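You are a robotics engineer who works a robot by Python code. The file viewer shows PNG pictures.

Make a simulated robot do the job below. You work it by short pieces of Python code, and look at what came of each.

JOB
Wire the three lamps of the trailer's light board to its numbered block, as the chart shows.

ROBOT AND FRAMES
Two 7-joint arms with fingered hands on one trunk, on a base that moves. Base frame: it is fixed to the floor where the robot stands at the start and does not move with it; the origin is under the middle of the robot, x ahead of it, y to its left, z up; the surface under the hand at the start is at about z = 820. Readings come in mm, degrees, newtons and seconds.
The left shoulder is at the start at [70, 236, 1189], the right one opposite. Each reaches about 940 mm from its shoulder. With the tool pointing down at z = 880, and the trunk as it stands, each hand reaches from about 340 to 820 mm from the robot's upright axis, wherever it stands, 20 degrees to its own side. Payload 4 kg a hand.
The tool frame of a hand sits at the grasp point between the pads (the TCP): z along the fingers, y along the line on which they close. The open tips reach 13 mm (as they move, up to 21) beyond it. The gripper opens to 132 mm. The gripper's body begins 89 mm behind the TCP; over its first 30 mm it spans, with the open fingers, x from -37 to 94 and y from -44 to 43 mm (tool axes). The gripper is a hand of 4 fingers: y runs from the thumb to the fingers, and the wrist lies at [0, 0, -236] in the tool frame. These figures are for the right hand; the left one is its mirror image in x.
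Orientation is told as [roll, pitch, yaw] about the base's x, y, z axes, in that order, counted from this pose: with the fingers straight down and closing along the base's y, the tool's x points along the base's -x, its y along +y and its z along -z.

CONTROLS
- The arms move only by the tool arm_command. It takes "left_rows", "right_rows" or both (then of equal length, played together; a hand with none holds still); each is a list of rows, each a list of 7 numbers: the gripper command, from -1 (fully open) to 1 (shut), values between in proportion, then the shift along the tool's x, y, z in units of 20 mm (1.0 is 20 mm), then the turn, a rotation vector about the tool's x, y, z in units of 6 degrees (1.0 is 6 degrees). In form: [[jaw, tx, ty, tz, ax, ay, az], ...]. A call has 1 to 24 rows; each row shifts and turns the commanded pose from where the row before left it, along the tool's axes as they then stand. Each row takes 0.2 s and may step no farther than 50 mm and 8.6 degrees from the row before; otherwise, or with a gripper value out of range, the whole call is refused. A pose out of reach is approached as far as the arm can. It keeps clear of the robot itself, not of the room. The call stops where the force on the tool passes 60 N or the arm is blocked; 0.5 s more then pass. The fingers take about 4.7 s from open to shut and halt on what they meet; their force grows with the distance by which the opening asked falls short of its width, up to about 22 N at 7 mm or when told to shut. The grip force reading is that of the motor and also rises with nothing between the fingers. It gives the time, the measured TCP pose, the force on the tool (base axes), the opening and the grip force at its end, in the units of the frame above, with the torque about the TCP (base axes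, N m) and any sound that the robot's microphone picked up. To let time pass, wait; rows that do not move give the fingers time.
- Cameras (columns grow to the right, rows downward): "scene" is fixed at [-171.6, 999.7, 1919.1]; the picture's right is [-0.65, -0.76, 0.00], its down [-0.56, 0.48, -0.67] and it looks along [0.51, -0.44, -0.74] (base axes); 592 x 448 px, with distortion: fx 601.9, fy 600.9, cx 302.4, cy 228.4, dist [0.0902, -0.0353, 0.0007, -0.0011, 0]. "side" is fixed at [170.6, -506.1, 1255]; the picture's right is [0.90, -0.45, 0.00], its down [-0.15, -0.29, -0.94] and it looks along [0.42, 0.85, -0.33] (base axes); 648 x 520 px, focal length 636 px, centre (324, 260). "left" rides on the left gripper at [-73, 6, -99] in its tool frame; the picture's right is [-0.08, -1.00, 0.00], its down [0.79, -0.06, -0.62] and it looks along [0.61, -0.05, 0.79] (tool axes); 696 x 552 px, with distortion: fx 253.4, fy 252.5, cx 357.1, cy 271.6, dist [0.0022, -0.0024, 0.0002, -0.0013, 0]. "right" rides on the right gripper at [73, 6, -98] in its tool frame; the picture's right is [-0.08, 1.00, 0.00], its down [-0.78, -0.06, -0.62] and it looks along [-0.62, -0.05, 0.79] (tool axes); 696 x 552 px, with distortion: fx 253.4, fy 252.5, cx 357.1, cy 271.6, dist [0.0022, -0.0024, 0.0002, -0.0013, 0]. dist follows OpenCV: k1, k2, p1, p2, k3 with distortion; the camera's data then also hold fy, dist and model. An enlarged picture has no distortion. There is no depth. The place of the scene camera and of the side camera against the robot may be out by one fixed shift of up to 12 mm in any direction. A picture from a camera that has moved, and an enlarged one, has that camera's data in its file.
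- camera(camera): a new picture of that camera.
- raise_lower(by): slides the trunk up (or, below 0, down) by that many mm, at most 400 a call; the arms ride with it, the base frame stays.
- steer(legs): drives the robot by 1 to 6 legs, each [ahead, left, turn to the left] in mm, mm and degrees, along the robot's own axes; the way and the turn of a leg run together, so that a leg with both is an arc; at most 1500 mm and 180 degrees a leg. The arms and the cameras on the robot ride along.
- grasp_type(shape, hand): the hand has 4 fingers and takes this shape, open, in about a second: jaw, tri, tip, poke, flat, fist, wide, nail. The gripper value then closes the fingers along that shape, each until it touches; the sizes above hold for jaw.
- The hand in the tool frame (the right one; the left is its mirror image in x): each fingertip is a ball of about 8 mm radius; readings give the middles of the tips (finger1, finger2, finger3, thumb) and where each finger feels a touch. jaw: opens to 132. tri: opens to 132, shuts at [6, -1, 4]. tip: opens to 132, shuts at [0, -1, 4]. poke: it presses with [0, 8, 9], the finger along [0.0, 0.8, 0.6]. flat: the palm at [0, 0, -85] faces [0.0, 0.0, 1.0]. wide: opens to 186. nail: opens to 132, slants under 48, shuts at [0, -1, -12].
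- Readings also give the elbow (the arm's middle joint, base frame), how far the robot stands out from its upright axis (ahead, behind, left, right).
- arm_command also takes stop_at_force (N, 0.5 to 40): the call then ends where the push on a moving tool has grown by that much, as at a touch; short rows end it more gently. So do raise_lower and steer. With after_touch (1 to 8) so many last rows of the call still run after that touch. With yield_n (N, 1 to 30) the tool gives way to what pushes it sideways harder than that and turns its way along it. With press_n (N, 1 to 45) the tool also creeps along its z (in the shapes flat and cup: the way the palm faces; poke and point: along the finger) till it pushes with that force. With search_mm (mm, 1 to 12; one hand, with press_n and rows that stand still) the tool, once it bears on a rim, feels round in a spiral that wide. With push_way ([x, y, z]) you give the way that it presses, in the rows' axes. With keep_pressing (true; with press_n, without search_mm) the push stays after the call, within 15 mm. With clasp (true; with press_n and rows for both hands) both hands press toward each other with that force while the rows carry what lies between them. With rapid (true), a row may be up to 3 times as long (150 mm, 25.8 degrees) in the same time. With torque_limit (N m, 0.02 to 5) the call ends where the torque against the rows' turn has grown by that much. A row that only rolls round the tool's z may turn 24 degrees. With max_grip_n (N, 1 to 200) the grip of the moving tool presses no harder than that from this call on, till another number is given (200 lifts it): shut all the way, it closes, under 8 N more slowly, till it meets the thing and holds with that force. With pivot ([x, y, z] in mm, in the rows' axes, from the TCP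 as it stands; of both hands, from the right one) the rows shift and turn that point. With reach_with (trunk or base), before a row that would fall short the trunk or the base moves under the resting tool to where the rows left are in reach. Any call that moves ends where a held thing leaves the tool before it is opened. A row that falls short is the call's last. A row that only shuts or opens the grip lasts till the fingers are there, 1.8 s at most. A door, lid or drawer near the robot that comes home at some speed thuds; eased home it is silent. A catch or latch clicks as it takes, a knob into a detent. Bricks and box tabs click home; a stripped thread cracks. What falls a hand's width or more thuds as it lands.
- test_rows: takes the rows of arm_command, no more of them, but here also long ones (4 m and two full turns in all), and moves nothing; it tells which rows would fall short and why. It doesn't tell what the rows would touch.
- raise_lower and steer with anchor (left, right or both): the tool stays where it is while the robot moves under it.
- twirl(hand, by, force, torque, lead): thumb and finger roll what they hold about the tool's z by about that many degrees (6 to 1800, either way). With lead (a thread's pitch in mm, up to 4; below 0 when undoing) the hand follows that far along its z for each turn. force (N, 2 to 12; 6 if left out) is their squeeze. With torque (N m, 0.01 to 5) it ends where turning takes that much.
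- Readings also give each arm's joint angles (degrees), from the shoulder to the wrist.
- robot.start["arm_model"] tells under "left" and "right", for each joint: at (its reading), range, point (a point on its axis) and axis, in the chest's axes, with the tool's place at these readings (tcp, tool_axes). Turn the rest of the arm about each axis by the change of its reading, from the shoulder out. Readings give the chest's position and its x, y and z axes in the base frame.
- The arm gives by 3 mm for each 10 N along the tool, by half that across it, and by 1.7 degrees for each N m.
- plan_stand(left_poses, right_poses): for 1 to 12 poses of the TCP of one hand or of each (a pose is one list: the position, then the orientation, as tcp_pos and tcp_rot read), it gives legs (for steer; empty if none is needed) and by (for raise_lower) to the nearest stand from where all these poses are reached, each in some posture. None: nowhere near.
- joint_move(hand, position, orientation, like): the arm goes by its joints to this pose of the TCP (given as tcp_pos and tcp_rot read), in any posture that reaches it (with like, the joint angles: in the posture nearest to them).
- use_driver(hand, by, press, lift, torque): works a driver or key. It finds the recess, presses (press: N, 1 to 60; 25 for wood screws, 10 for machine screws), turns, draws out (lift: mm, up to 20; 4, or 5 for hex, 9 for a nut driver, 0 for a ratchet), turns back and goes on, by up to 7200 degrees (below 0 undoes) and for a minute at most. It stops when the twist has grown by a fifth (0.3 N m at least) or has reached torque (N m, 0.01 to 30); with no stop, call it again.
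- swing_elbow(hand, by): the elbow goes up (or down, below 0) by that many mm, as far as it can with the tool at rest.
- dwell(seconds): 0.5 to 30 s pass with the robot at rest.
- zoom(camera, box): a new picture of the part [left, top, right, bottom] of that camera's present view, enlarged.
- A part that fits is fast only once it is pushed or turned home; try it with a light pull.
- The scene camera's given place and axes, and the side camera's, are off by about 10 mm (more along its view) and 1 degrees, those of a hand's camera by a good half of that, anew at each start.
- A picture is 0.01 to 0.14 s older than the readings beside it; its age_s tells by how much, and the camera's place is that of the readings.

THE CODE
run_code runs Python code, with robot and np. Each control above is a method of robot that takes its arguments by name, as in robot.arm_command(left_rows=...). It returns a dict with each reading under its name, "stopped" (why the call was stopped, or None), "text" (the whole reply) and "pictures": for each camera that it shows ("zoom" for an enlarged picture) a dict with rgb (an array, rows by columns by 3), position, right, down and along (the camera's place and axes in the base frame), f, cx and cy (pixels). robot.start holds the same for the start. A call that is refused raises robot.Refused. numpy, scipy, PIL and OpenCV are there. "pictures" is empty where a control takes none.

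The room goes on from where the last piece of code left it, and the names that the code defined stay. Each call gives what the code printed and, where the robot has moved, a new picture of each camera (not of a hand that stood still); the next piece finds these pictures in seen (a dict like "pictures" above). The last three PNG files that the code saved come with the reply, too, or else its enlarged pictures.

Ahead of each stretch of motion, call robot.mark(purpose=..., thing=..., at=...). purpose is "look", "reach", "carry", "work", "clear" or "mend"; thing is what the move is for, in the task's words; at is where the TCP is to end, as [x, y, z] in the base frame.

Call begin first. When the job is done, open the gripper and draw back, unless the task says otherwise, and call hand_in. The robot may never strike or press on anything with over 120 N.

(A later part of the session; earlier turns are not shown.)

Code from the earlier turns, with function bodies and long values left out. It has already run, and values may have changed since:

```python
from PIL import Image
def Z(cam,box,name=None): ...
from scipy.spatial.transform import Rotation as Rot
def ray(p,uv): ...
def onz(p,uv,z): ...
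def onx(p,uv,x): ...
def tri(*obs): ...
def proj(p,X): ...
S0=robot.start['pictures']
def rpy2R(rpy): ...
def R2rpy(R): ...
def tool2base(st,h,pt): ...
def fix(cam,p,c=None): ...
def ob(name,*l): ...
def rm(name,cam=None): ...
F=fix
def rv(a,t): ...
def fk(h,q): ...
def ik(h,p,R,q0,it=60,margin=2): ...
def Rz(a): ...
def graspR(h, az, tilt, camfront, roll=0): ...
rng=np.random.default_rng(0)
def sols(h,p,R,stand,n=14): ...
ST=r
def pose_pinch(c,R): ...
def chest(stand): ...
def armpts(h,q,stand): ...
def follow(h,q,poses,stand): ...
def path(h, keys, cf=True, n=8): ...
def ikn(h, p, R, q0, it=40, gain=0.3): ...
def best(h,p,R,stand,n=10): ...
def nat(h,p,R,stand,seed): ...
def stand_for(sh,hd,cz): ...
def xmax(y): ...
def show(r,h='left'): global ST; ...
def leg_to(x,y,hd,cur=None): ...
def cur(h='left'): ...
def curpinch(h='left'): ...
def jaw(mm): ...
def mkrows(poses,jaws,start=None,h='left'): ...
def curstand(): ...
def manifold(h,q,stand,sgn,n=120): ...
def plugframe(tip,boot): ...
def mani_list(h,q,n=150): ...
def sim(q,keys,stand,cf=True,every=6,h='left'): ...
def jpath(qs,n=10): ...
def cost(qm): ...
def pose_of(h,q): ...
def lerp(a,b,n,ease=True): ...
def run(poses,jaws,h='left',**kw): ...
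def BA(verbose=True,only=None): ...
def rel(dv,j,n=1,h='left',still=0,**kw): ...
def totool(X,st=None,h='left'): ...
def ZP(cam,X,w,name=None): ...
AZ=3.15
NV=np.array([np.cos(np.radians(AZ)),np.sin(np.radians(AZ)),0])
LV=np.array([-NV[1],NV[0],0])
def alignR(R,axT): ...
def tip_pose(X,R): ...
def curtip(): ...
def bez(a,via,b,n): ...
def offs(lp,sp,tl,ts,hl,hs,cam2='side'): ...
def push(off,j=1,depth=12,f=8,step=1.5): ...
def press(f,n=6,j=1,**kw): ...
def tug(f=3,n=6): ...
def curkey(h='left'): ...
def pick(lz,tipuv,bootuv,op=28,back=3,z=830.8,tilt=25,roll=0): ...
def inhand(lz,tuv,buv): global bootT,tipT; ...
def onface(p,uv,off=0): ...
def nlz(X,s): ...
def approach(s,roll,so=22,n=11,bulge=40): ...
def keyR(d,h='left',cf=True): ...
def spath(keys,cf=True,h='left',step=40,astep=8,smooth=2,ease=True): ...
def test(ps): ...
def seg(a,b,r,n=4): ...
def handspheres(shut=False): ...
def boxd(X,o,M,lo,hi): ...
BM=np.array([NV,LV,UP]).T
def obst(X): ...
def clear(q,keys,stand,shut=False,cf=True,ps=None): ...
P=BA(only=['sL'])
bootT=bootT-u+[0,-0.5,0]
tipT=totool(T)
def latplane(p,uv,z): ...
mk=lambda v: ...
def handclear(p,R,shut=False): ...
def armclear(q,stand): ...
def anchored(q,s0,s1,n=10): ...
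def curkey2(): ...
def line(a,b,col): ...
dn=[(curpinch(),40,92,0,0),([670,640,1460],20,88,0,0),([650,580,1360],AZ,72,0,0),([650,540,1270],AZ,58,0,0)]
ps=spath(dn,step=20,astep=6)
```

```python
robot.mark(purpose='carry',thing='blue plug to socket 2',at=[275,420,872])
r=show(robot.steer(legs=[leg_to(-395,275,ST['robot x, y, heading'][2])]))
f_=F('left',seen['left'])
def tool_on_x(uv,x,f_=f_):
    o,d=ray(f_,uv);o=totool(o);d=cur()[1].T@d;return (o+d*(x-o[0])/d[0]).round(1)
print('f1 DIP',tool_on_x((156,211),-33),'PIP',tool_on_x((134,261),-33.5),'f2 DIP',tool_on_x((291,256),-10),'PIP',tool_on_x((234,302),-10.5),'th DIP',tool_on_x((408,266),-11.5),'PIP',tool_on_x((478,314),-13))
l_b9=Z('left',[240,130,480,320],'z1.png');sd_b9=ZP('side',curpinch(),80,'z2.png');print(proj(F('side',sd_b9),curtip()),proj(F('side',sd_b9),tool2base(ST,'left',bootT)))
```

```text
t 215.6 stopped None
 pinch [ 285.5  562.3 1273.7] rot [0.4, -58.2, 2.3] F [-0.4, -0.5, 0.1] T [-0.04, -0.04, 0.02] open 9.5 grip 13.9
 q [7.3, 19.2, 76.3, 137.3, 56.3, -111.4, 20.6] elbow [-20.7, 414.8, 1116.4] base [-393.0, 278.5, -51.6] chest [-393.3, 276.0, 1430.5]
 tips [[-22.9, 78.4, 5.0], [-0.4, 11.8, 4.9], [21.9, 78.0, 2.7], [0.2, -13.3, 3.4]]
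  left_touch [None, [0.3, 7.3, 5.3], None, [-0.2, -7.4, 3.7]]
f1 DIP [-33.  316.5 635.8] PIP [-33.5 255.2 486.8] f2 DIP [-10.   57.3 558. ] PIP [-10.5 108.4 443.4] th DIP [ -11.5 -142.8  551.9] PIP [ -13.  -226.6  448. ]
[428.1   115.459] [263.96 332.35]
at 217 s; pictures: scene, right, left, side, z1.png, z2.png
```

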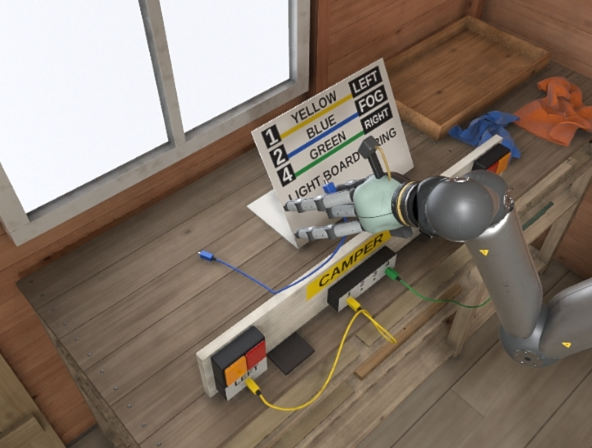

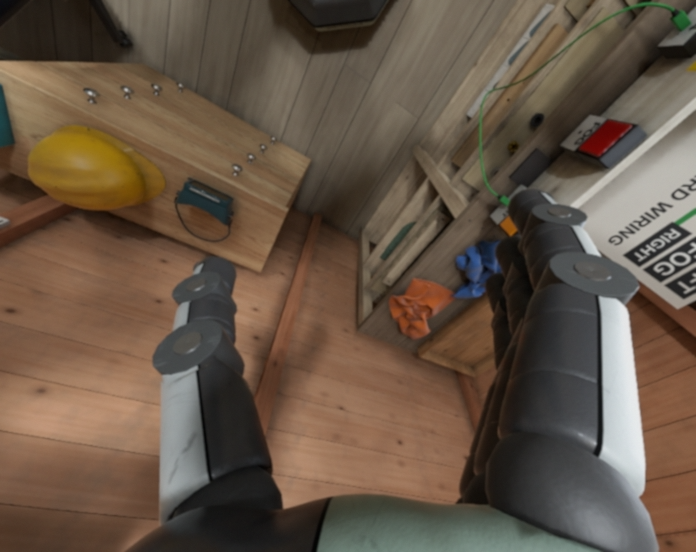

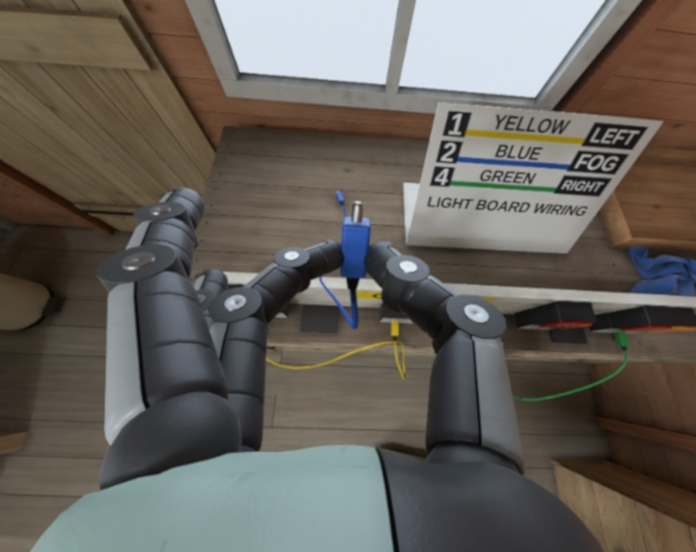

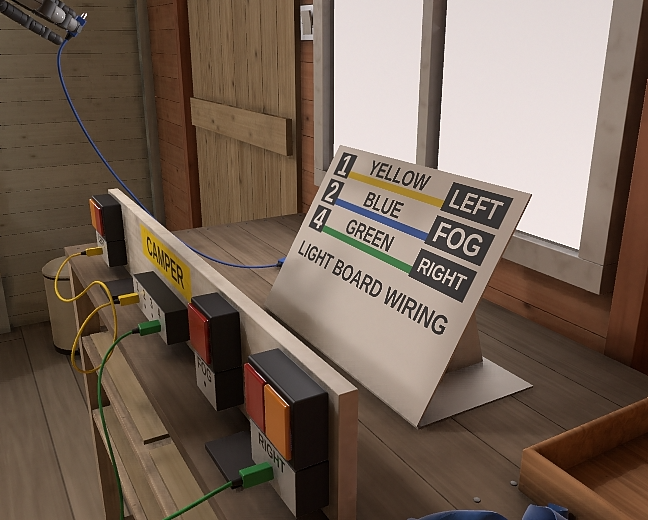

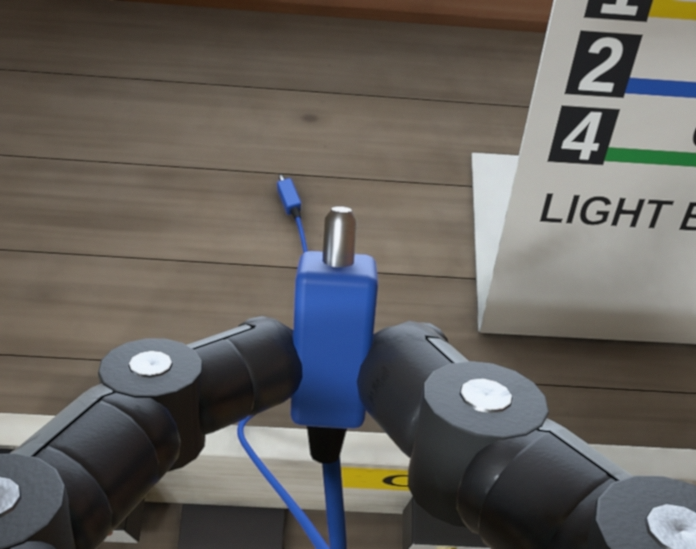

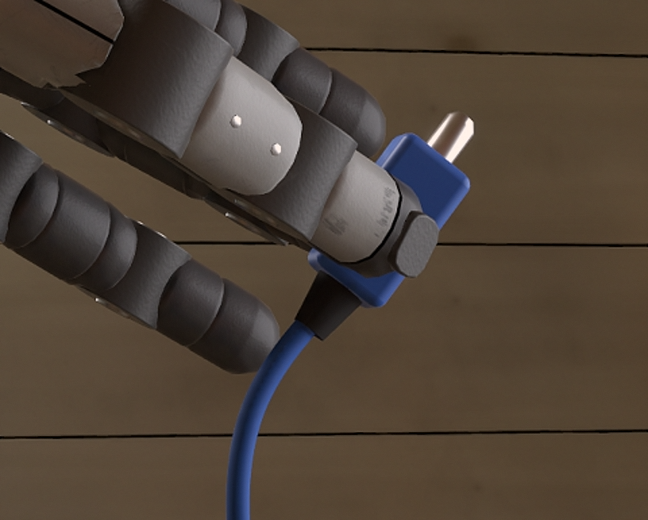

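```python
pl=robot.camera(camera='left')['pictures']['left']
# camera pose in the tool frame, from a view taken at rest
def camtool(pic,st):
    f=F('left',pic);R=rpy2R(st['left_tcp_rot']);g=dict(f);g['position']=totool(f['position'],st)
    for a in ('right','down','along'): g[a]=R.T@f[a]
    return g
CT=camtool(S0['left'],robot.start)
K={n:onx(CT,uv,x) for n,uv,x in [('f1D',(156,211),-33),('f1P',(135,262),-33.5),('f2D',(291,256),-10),('f2P',(234,302),-10.5),('tD',(408,266),-11.5),('tP',(478,314),-13)]}
print({n:v.round(1) for n,v in K.items()})
def cyl(c,x0,x1,r): return [[x,c[1]+r*np.cos(a),c[2]+r*np.sin(a)] for x in np.linspace(x0,x1,5) for a in np.linspace(0,2*np.pi,24)]
def ball(c,r):
    v=rng.normal(size=(400,3));return (np.array(c)+r*v/np.linalg.norm(v,axis=1)[:,None]).tolist()
parts={'f1tip':ball([-23,77,4],8),'f1D':cyl(K['f1D'],-33,-13,9),'f1P':cyl(K['f1P'],-33.5,-12.5,10),'f3tip':ball([23,77,4],8),'f2tip':ball([0,14,5],9),'f2D':cyl(K['f2D'],-10,10,9),'tD':cyl(K['tD'],-11.5,11.5,10.5),'tP':cyl(K['tP'],-13,13,12),'cam':ball([-78,6,-108],16)}
for roll in (-20,-14,-8,0,8,16,22,26,30,34):
    Ri=alignR(graspR('left',AZ,25,True,roll),tipT-bootT);p,_=tip_pose(P['s2']+11*NV,Ri);o={}
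    for n,pts in parts.items():
        X=p+np.array(pts)@Ri.T;D=obst(X);D={'block':D['block'],'board':D['board']}
        for s in ('s1','s4'): D[s]=boxd(X,P[s],BM,[-45,-7.5,-8],[0,7.5,8])
        for kx,dv in D.items():
            if dv.min()<5: o[n+'-'+kx]=round(float(dv.min()),1)
    print(roll,o)
```

```text
{'f1D': array([-33. ,  71.7, -23. ]), 'f1P': array([-33.5,  58.7, -52.6]), 'f2D': array([-10. ,  29.1, -12.6]), 'f2P': array([-10.5,  42.3, -43. ]), 'tD': array([-11.5, -22.8, -16.2]), 'tP': array([-13. , -43.3, -44.1])}
-20 {'f1tip-block': -1.7, 'f1D-block': 1.1, 'f1P-block': 3.0, 'f2D-s1': -6.5, 'cam-board': -2.5}
-14 {'f1tip-block': -0.5, 'f1D-block': -0.0, 'f2D-s1': -4.2, 'cam-board': 2.0}
-8 {'f1tip-block': 0.2, 'f1D-block': -2.2, 'f2D-s1': -1.5, 'cam-board': 4.9}
0 {'f1tip-block': -0.2, 'f1D-block': -2.5, 'f2D-s1': 2.9}
8 {'f1tip-block': -2.0, 'f1D-block': 4.3}
16 {'f1tip-block': -4.4, 'cam-board': 3.1}
22 {'f1tip-block': -2.0, 'cam-board': -0.8}
26 {'f1tip-block': 2.3, 'cam-board': -4.1}
30 {'tP-s4': 4.6, 'cam-board': -7.9}
34 {'tP-s4': 0.8, 'cam-board': -9.9}
at 218 s; pictures: none, as the robot has not moved
```

```python
JB=jaw(5)
bt=P['s2']+40*LV;bk=((P['bLB']+P['bRB'])/2-bt)@NV;fr=((P['bLF']+P['bRF'])/2-bt)@NV;print('board front/back',fr,bk,P['bLB'][2])
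pv=bt+(bk+5)*NV;pv[2]=992
robot.mark(purpose='carry',thing='blue plug to socket 2',at=pv.tolist())
keys=[curkey(),(pv+[-30,20,130],AZ,36,0),(pv,AZ,27,0)]
sim(ST['left_joint angles'],keys,curstand(),every=3);clear(ST['left_joint angles'],keys,curstand(),True)
ps=spath(keys,step=28)
if test(ps): r=run(ps,JB)
sd_p1=ZP('side',pv,80,'z2.png');l_p1=Z('left',[240,130,480,320],'z1.png')
```

```text
board front/back 35.83556078567253 54.91920164674759 970.350802079126
      [ 320.  522. 1195.] [   2.   16.   64.  129.   53. -103.   34.] 0.0 el [ -51.  423. 1106.]
      [ 360.  483. 1091.] [  5.  15.  55. 112.  53. -96.  39.] 0.0 el [ -45.  405. 1106.]
      [384. 467. 996.] [ 15.  11.  59.  96.  50. -85.  33.] 0.0 el [ -27.  347. 1112.]
  clearance {('hand', 'board'): (3, '17/17')} maxerr 0.2
every row is in reach
t 220.7 stopped None
 pinch [389.1 467.  990.6] rot [-0.1, -27.3, 3.0] F [0.2, -0.2, 0.5] T [-0.01, 0.01, -0.03] open 9.5 grip 14.3
 q [14.4, 11.1, 59.6, 97.1, 47.7, -85.0, 34.6] elbow [-27.3, 348.1, 1107.8] base [-393.0, 278.5, -51.6] chest [-384.9, 274.3, 1430.0]
 tips [[-22.9, 78.4, 5.0], [-0.4, 11.8, 4.9], [21.9, 78.0, 2.7], [0.2, -13.3, 3.4]]
  left_touch [None, [-0.4, 6.8, 5.2], None, [0.3, -7.0, 4.4]]
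  left joints allow a turn about the tool's z of [360.0, -290.0]
at 221 s; pictures: scene, left, side, z2.png, z1.png
```

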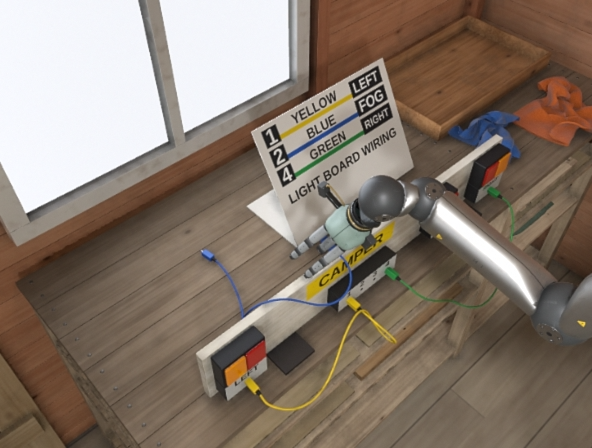

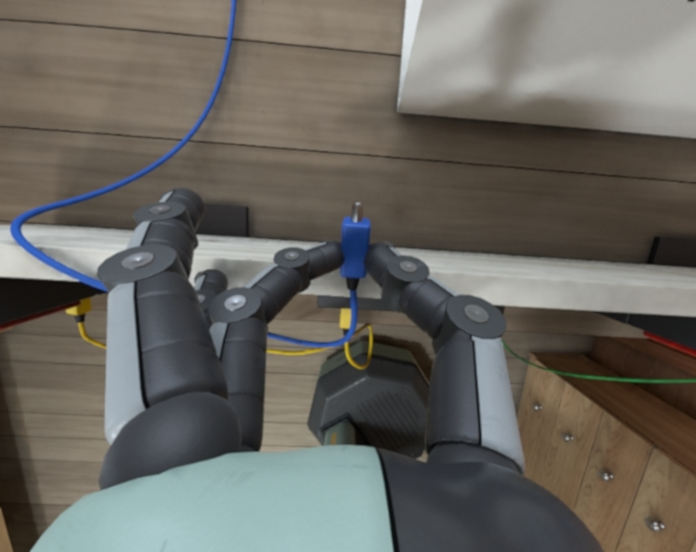

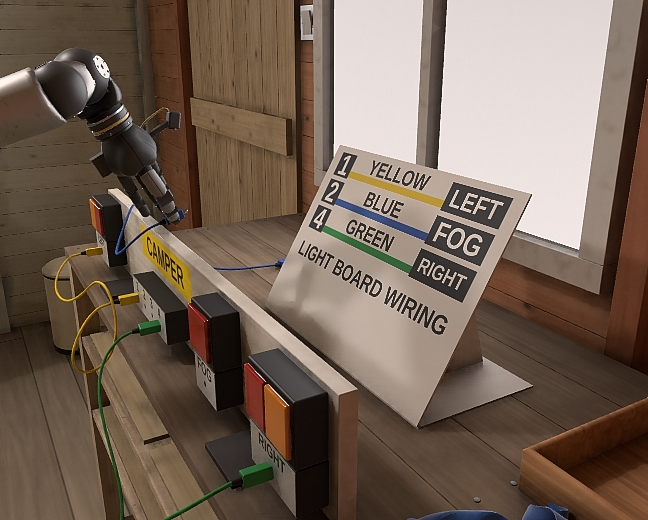

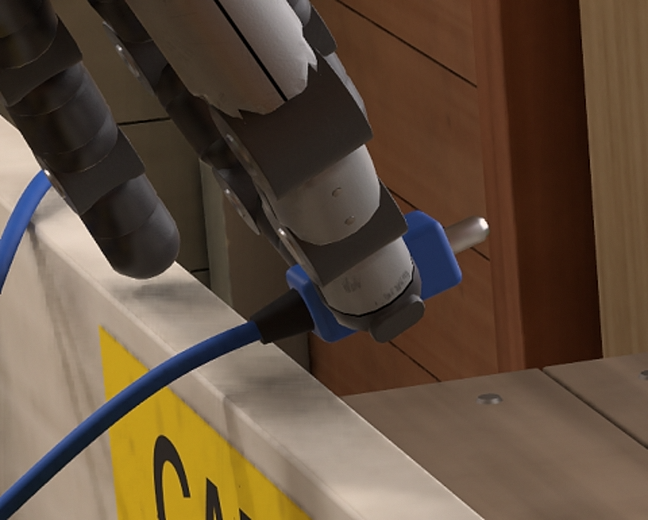

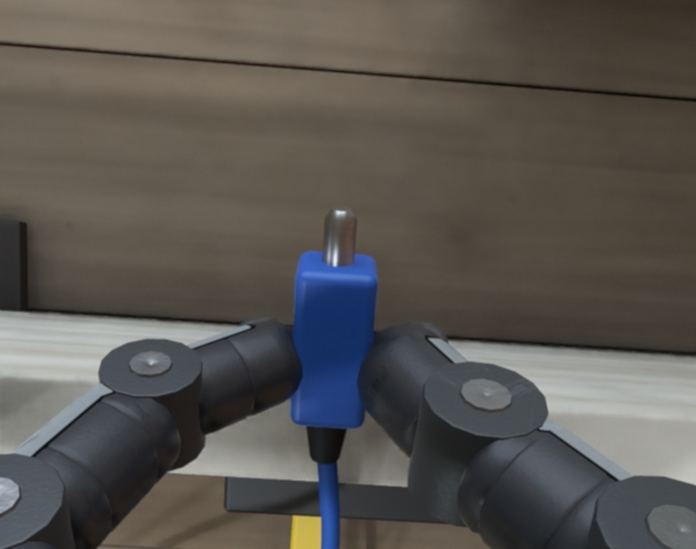

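```python
robot.mark(purpose='work',thing='blue plug, levelled on the board edge',at=(pv+[0,0,-12]).tolist())
Rp=graspR('left',AZ,27,True,8)
a_=pose_pinch(pv+[0,0,-3],Rp);b_=pose_pinch(pv+[0,0,-14],Rp)
r=run(lerp(cur(),a_,2,False)+lerp(a_,b_,7,False),JB,stop_at_force=12,max_grip_n=8)
sd_p2=ZP('side',pv,80,'z2.png');l_p2=Z('left',[240,130,480,320],'z1.png')
```

```text
t 222.9 stopped None
 pinch [386.1 467.1 979.5] rot [9.0, -26.5, -1.0] F [-0.6, 0.7, 4.5] T [0.01, 0.01, -0.01] open 11.1 grip 7.7
 q [7.8, 13.1, 49.6, 96.2, 52.1, -81.5, 39.2] elbow [-43.9, 380.4, 1101.9] base [-393.0, 278.5, -51.6] chest [-386.4, 274.5, 1428.6]
 tips [[-22.9, 78.4, 5.0], [0.3, 12.6, 5.0], [21.9, 78.0, 2.7], [0.4, -12.9, 3.6]]
  left_touch [None, [0.4, 8.0, 4.0], None, [1.3, -6.2, 4.0]]
  left joints allow a turn about the tool's z of [360.0, -260.0]
at 223 s; pictures: scene, left, side, z2.png, z1.png
```

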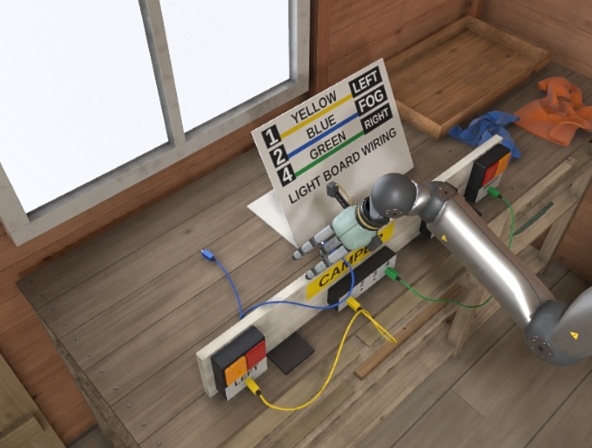

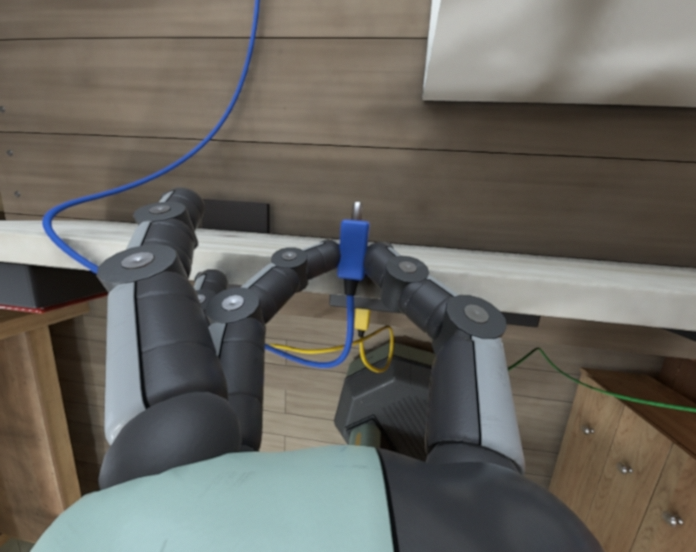

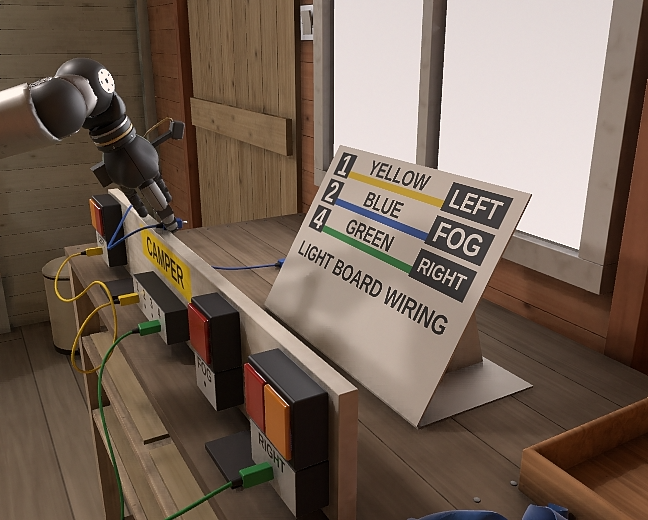

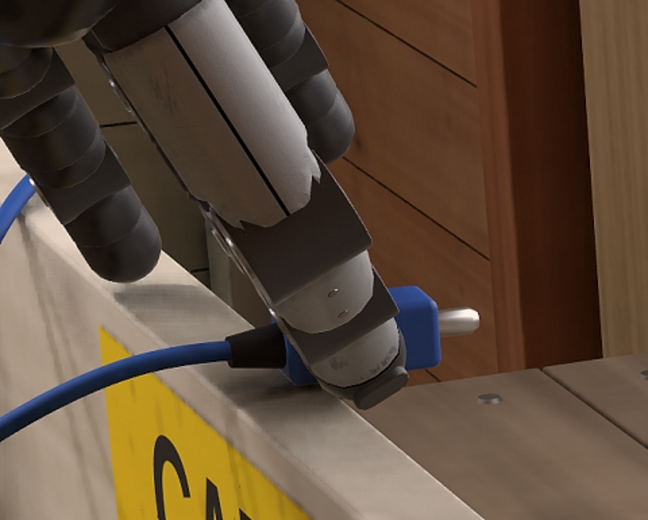

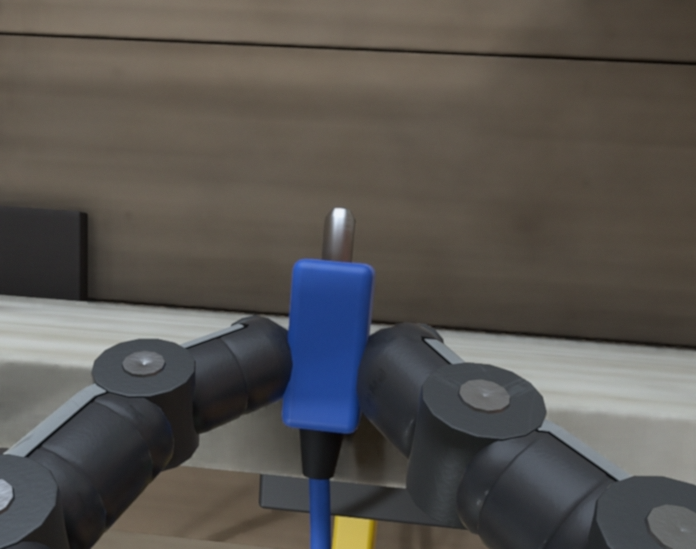

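```python
A=F('left',l_p2);B_=F('side',sd_p2)
T,e1=tri((A,(340,208)),(B_,(477,320)));Bt,e2=tri((A,(318,476)),(B_,(229,352)));tipT=totool(T);bootT=totool(Bt);print(tipT,bootT,np.linalg.norm(T-Bt),e1,e2)
Ri=alignR(graspR('left',AZ,25,True,24),tipT-bootT);p,_=tip_pose(P['s2']+11*NV,Ri);o={}
for n,pts in parts.items():
    X=p+np.array(pts)@Ri.T;D=obst(X);D={'block':D['block'],'board':D['board']}
    for s in ('s1','s4'): D[s]=boxd(X,P[s],BM,[-45,-7.5,-8],[0,7.5,8])
    for kx,dv in D.items():
        if dv.min()<12: o[n+'-'+kx]=round(float(dv.min()),1)
print(o)
tgt=tip_pose(P['s2']-20*NV,Ri)
robot.mark(purpose='carry',thing='blue plug to socket 2',at=tgt[0].tolist())
k=curkey()
keys=[k,(k[0]+[0,0,35],)+k[1:],([300,440,1025],AZ,26,16),([262,420,960],AZ,26,24)]
ps=spath(keys,step=26);ps=ps[:-1]+bez(ps[-2],tgt[0]-22*NV+[0,0,12],tgt,7)
clear(ST['left_joint angles'],None,curstand(),True,ps=ps)
if test(ps): r=run([cur()]+ps,1,max_grip_n=200);print(nlz(curtip(),'s2'))
l_i1=Z('left',[270,120,450,263],'z1.png');sd_i1=ZP('side',P['s2']-30*NV,90,'z2.png');L7=robot.camera(camera='left')['pictures']['left']
```

```text
[-24.037   0.126  19.168] [19.912  0.815 -3.474] 49.44299748194888 [0.1, 0.1] [0.3, 0.3]
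{'f1tip-block': 4.9, 'f2tip-block': 7.9, 'f2tip-s1': 11.8, 'f2D-s1': 11.0, 'tD-block': 11.0, 'tP-s4': 7.9}
  clearance {('hand', 'board'): (9, '1/15'), ('hand', 'block'): (23, '15/15')} maxerr 0.1
every row is in reach
t 226.6 stopped None
 pinch [278.3 417.6 866.3] rot [26.5, -24.7, -7.8] F [0.2, 1.1, 0.4] T [0.0, -0.02, -0.02] open 9.5 grip 22.2
 q [-18.4, 22.4, 8.2, 96.6, 55.7, -75.5, 83.7] elbow [-96.7, 508.4, 1116.6] base [-393.0, 278.5, -51.6] chest [-386.3, 274.7, 1428.6]
 tips [[-22.9, 78.4, 5.0], [-0.8, 12.2, 4.8], [22.9, 78.5, 4.0], [0.4, -12.9, 3.6]]
  left_touch [None, [0.3, 7.7, 3.6], None, [-0.6, -5.9, 3.9]]
  left joints allow a turn about the tool's z of [360.0, -140.0]
[-22.   -1.1  -1.1]
at 227 s; pictures: scene, left, side, z1.png, z2.png
```

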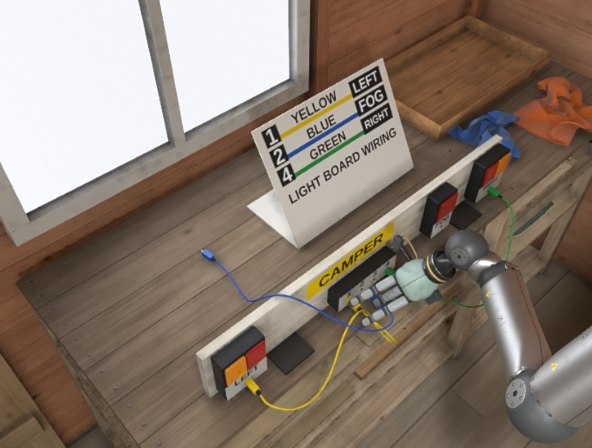

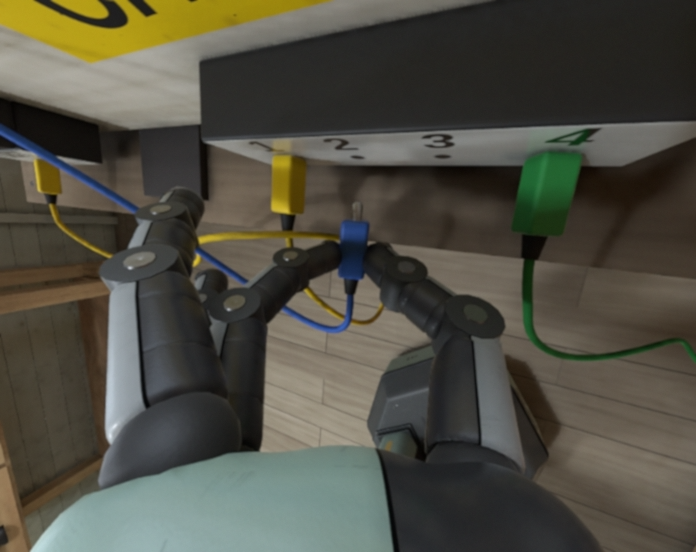

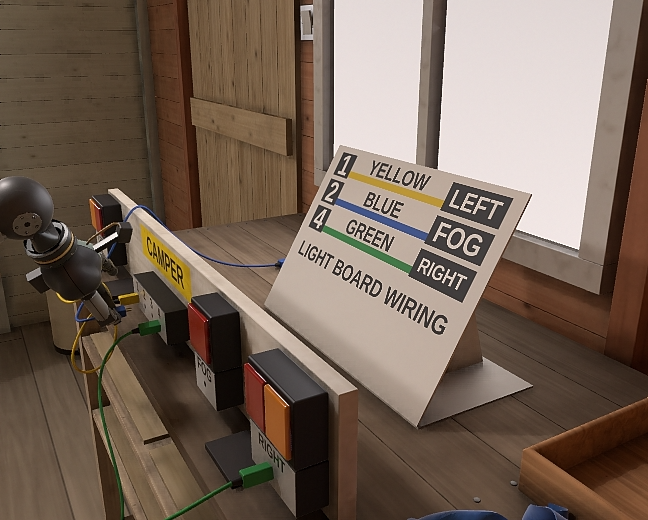

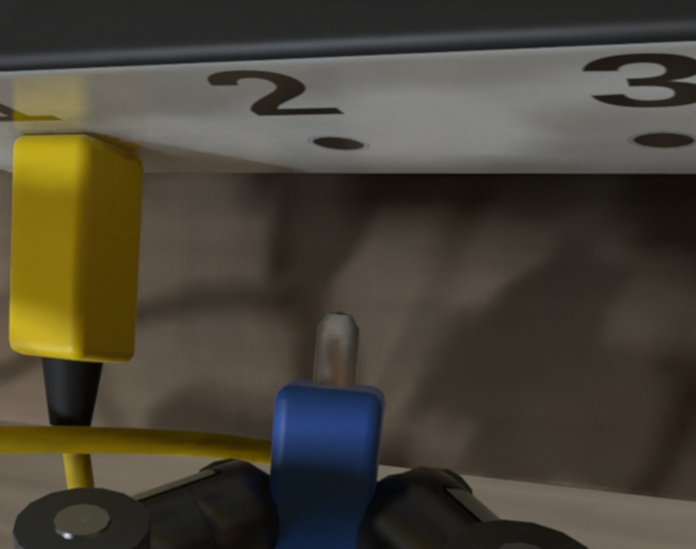

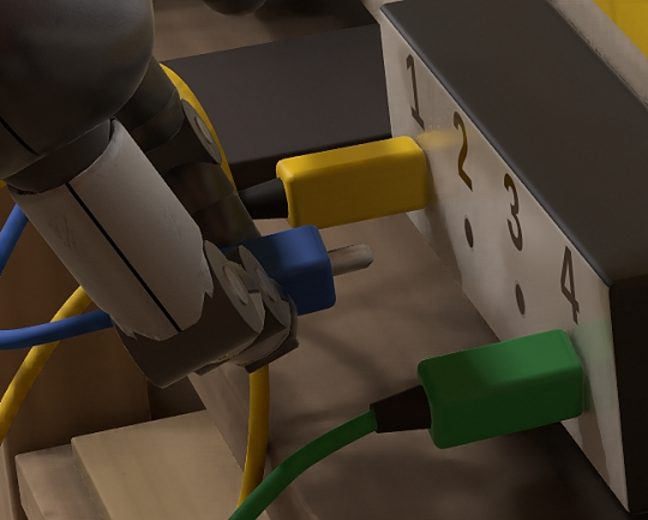

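```python
T,H=offs(l_i1,sd_i1,(338,313),(371.5,255),(339,143.5),(468.5,233))
B,e=tri((F('left',L7),(350,293)),(F('side',sd_i1),(112,318)));v=T-B;print('axis',np.degrees(np.arctan2(v[1],v[0])),np.degrees(np.arcsin(v[2]/np.linalg.norm(v))),np.linalg.norm(v),e)
tipT=totool(T)
r=rel(H-T-4*NV,1,4,still=1)
print('off',nlz(curtip()-H+P['s2'],'s2'))
l_i2=Z('left',[270,120,450,263],'z1.png');sd_i2=ZP('side',P['s2']-15*NV,60,'z2.png')
```

```text
tip [307.7 420.7 865.9] [0.5, 0.5] hole [328.6 423.5 865.9] [0.5, 0.5] offset n,l,z [21.02  1.65  0.  ] tipT [-25.924   0.283  18.753]
axis 0.0 5.4350817992312015 51.73258160965872 [2.2, 2.2]
t 228.1 stopped None
 pinch [295.5 420.5 866.4] rot [26.6, -24.8, -8.0] F [-0.3, 0.6, 0.2] T [-0.01, 0.01, 0.02] open 9.5 grip 22.0
 q [-16.4, 21.5, 11.1, 94.5, 52.6, -74.6, 83.1] elbow [-96.5, 500.9, 1111.8] base [-393.0, 278.5, -51.6] chest [-386.4, 274.6, 1428.6]
 tips [[-22.9, 78.4, 5.0], [-0.8, 12.2, 4.8], [22.9, 78.5, 4.0], [0.4, -12.9, 3.6]]
  left_touch [None, [0.0, 7.3, 4.2], None, [-0.9, -5.9, 4.0]]
  left joints allow a turn about the tool's z of [360.0, -140.0]
off [-3.7  0.2  0.2]
at 228 s; pictures: scene, left, side, z1.png, z2.png
```

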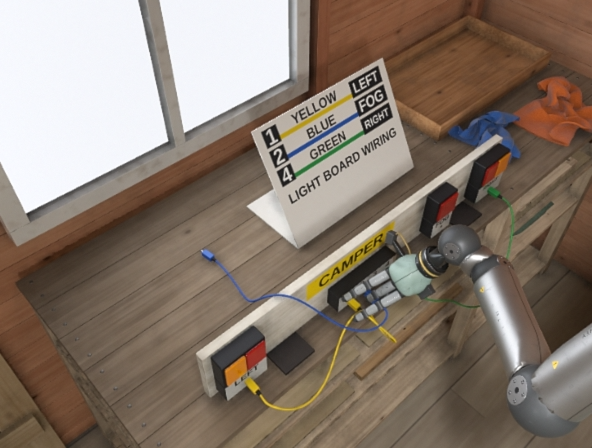

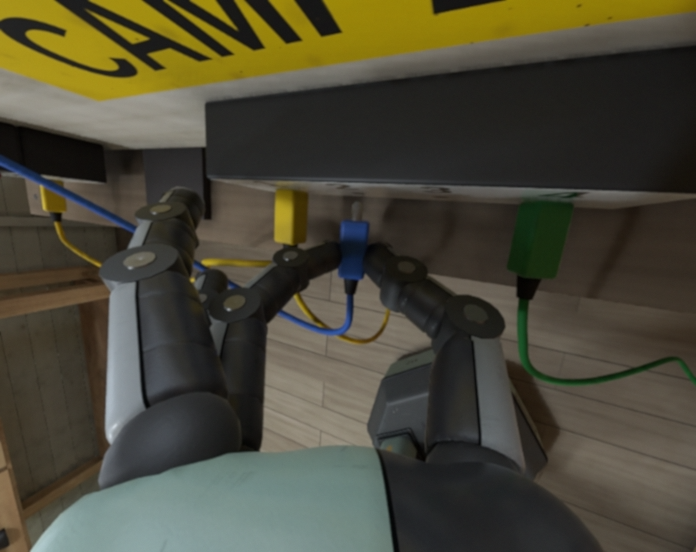

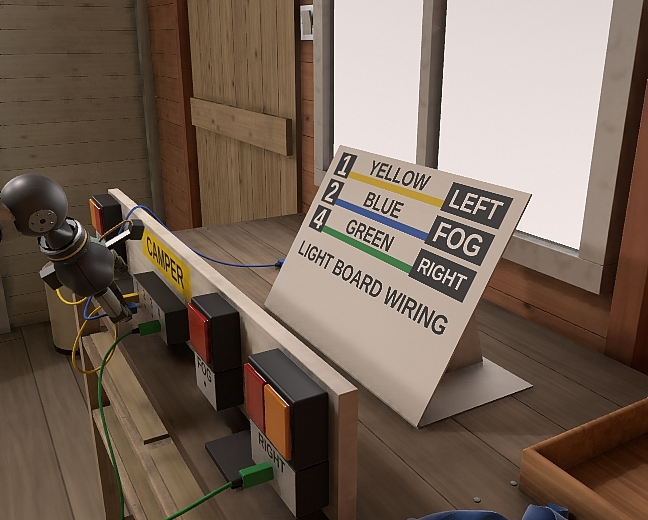

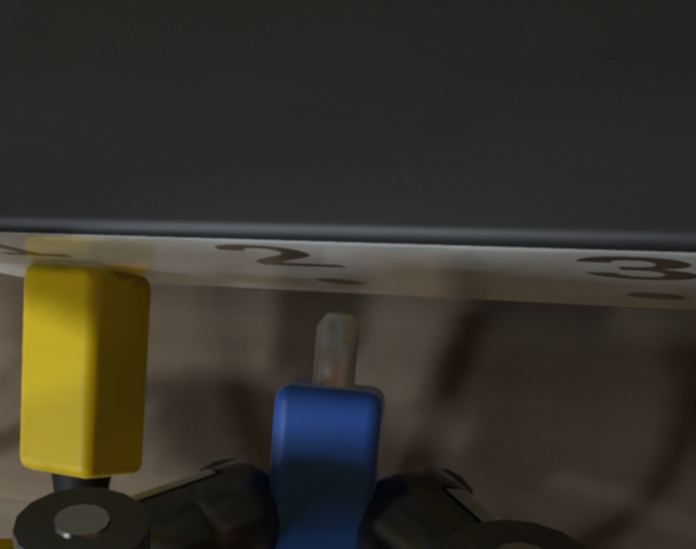

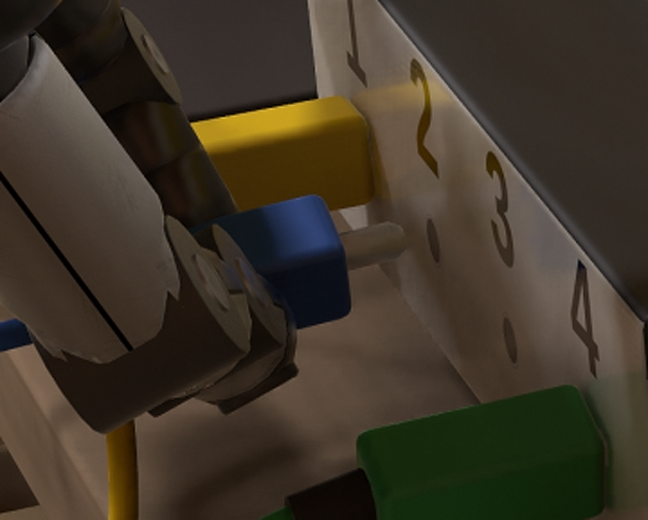

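```python
T2,H2=offs(l_i2,sd_i2,(338,313),(403,239),(341,282),(433,241))
robot.mark(purpose='work',thing='blue plug into socket 2',at=(cur()[0]+14*NV).tolist())
r=push(H2-T2+[0,0,0.2],depth=7,f=8)
dep=(curtip()-H)@NV;print('depth',dep)
if dep>3.0: r=press(16,7);print('depth',(curtip()-H)@NV)
sd_i3=ZP('side',P['s2']-15*NV,60,'z2.png')
```

```text
tip [323.9 422.4 867.4] [0.1, 0.1] hole [328.  423.1 866. ] [0.0, 0.0] offset n,l,z [ 4.13  0.47 -1.4 ] tipT [-25.707  -0.133  16.791]
t 230.3 stopped stopped in row 7 (left hand): the force on the tool changed by as much as was asked; the commanded pose now lies on the row's line, as far along as the tool got
 pinch [302.9 422.3 863.8] rot [26.6, -24.4, -7.8] F [-3.2, 0.0, 1.1] T [-0.01, -0.03, 0.0] open 9.6 grip 21.8
 q [-14.9, 20.7, 12.9, 92.7, 50.4, -73.6, 82.7] elbow [-94.3, 488.8, 1112.2] base [-393.0, 278.5, -51.7] chest [-387.0, 275.1, 1428.9]
 tips [[-22.9, 78.4, 5.0], [-0.8, 12.2, 4.8], [22.9, 78.5, 4.0], [0.4, -12.9, 3.6]]
  left_touch [None, [-0.6, 8.4, 4.2], None, [-0.1, -6.0, 4.4]]
  left joints allow a turn about the tool's z of [360.0, -150.0]
  stopped in row 7 (left hand) the force on the tool changed by as much as was asked; the commanded pose now lies on the row's line, as far along as the tool got
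depth 3.775706599722221
t 231.8 stopped None
 pinch [306.5 421.7 863.3] rot [26.6, -24.6, -7.9] F [-15.4, -2.1, 2.3] T [-0.03, 0.01, 0.03] open 9.9 grip 21.7
 q [-14.2, 20.6, 13.2, 91.8, 49.9, -73.2, 82.7] elbow [-89.6, 485.8, 1109.6] base [-393.1, 278.5, -51.6] chest [-389.5, 274.9, 1428.5]
 tips [[-22.9, 78.4, 5.0], [-0.8, 12.2, 4.8], [22.9, 78.5, 4.0], [0.4, -12.9, 3.6]]
  left_mean force [-11.58, -1.13, 1.02]
  left_touch [None, [-0.4, 7.5, 4.1], None, [0.0, -5.8, 2.7]]
  right_mean force [0.03, -0.27, 0.1]
  left joints allow a turn about the tool's z of [360.0, -210.0]
['clock: 231.8', "left joints allow a turn about the tool's z of: [360.0, -210.0]"]
depth 7.35701436848685
at 232 s; pictures: scene, left, side, z2.png
```

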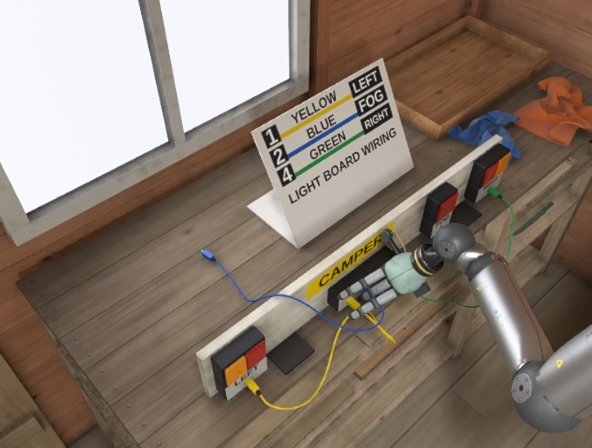

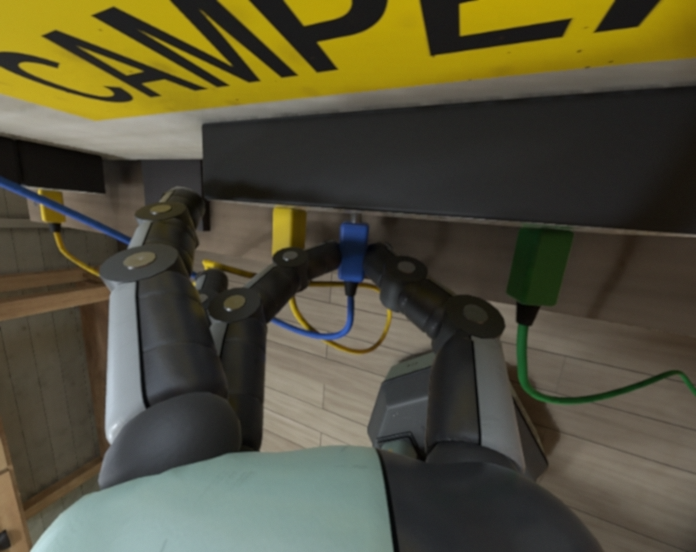

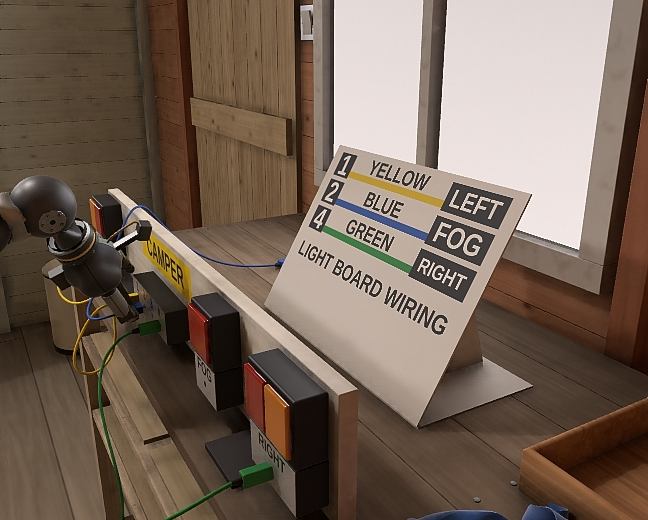

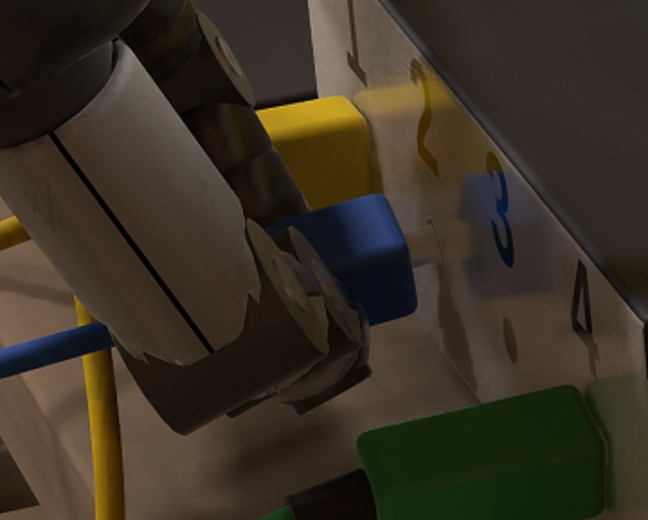

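```python
B_=F('side',sd_i3);a0=proj(B_,P['s2']+[0,0,7]);a1=proj(B_,P['s2']+[0,0,7]-20*NV);print('level slope',np.degrees(np.arctan2(a1[1]-a0[1],a0[0]-a1[0])))
l_i3=Z('left',[290,195,420,298],'z1.png');A=F('left',l_i3);print(proj(A,P['s2']),proj(A,P['s2']-40*NV))
a=ZP('side',P['s2']-15*NV,40);Image.fromarray(np.clip(a['rgb'].astype(float)*2,0,255).astype('uint8')).save('z2.png')
b=ZP('scene',P['s1']+[0,20,30],50,'z3.png')
```

```text
level slope 11.083242599228965
[345.512 108.889] [312.638 515.77 ]
at 232 s; pictures: z1.png, z2.png, z3.png
```

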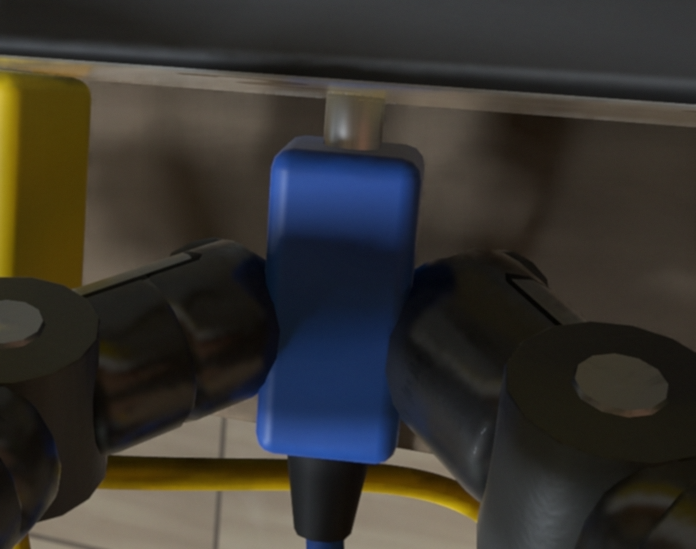

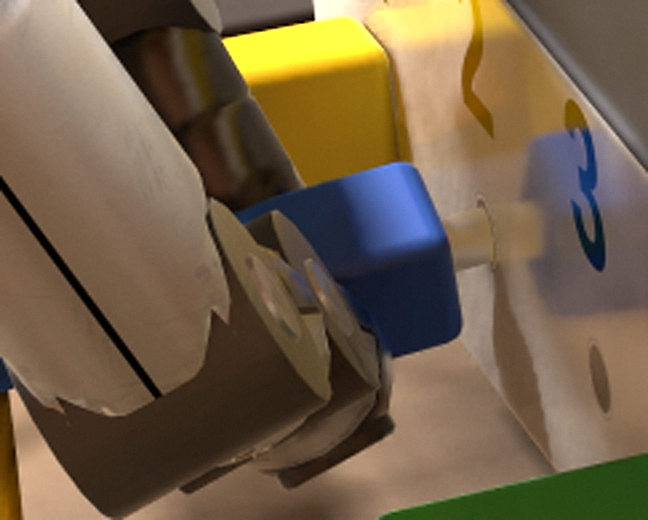

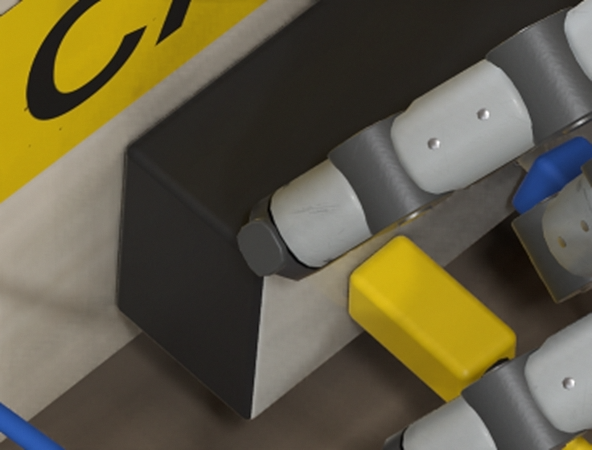

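```python
robot.mark(purpose='work',thing='blue plug into socket 2',at=(cur()[0]+5*NV+[0,0,2]).tolist())
p,R=cur();piv=R.T@(P['s2']+3*NV-p)
ax=R[:,1]*np.sign(R[:,1]@LV)      # positive turn about +y pitches the pin down
w=np.degrees(Rot.from_matrix(rv(NV,np.radians(2.5))@rv(ax,np.radians(5.5))).as_rotvec());print(w,piv)
row=[1,0,0,0]+(R.T@w/6/4).tolist()
r=show(robot.arm_command(left_rows=[[1,0,0,0,0,0,0]]*2+[row]*4,pivot=piv.tolist(),press_n=5,push_way=(R.T@NV).tolist()))
a=ZP('side',P['s2']-15*NV,40);Image.fromarray(np.clip(a['rgb'].astype(float)*2,0,255).astype('uint8')).save('z2.png')
l_i3=Z('left',[290,195,420,298],'z1.png');A=F('left',l_i3);print(proj(A,P['s2']),proj(A,P['s2']-40*NV))
```

```text
[2.158 5.1   2.348] [-23.008   0.54   13.768]
t 233.7 stopped None
 pinch [306.7 421.9 865.5] rot [28.2, -19.6, -6.1] F [-3.7, -0.8, 0.8] T [-0.03, -0.01, -0.04] open 9.8 grip 21.2
 q [-11.7, 26.3, 7.3, 88.7, 54.8, -82.3, 82.6] elbow [-58.3, 491.2, 1120.2] base [-393.0, 278.5, -51.7] chest [-386.4, 274.8, 1428.8]
 tips [[-22.9, 78.4, 5.0], [-0.8, 12.2, 4.8], [22.9, 78.5, 4.0], [0.4, -12.9, 3.6]]
  left_touch [None, [0.1, 7.6, 4.5], None, [0.7, -6.2, 3.5]]
  left joints allow a turn about the tool's z of [360.0, -210.0]
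[377.524 116.19 ] [341.878 507.356]
at 234 s; pictures: scene, left, side, z2.png, z1.png
```

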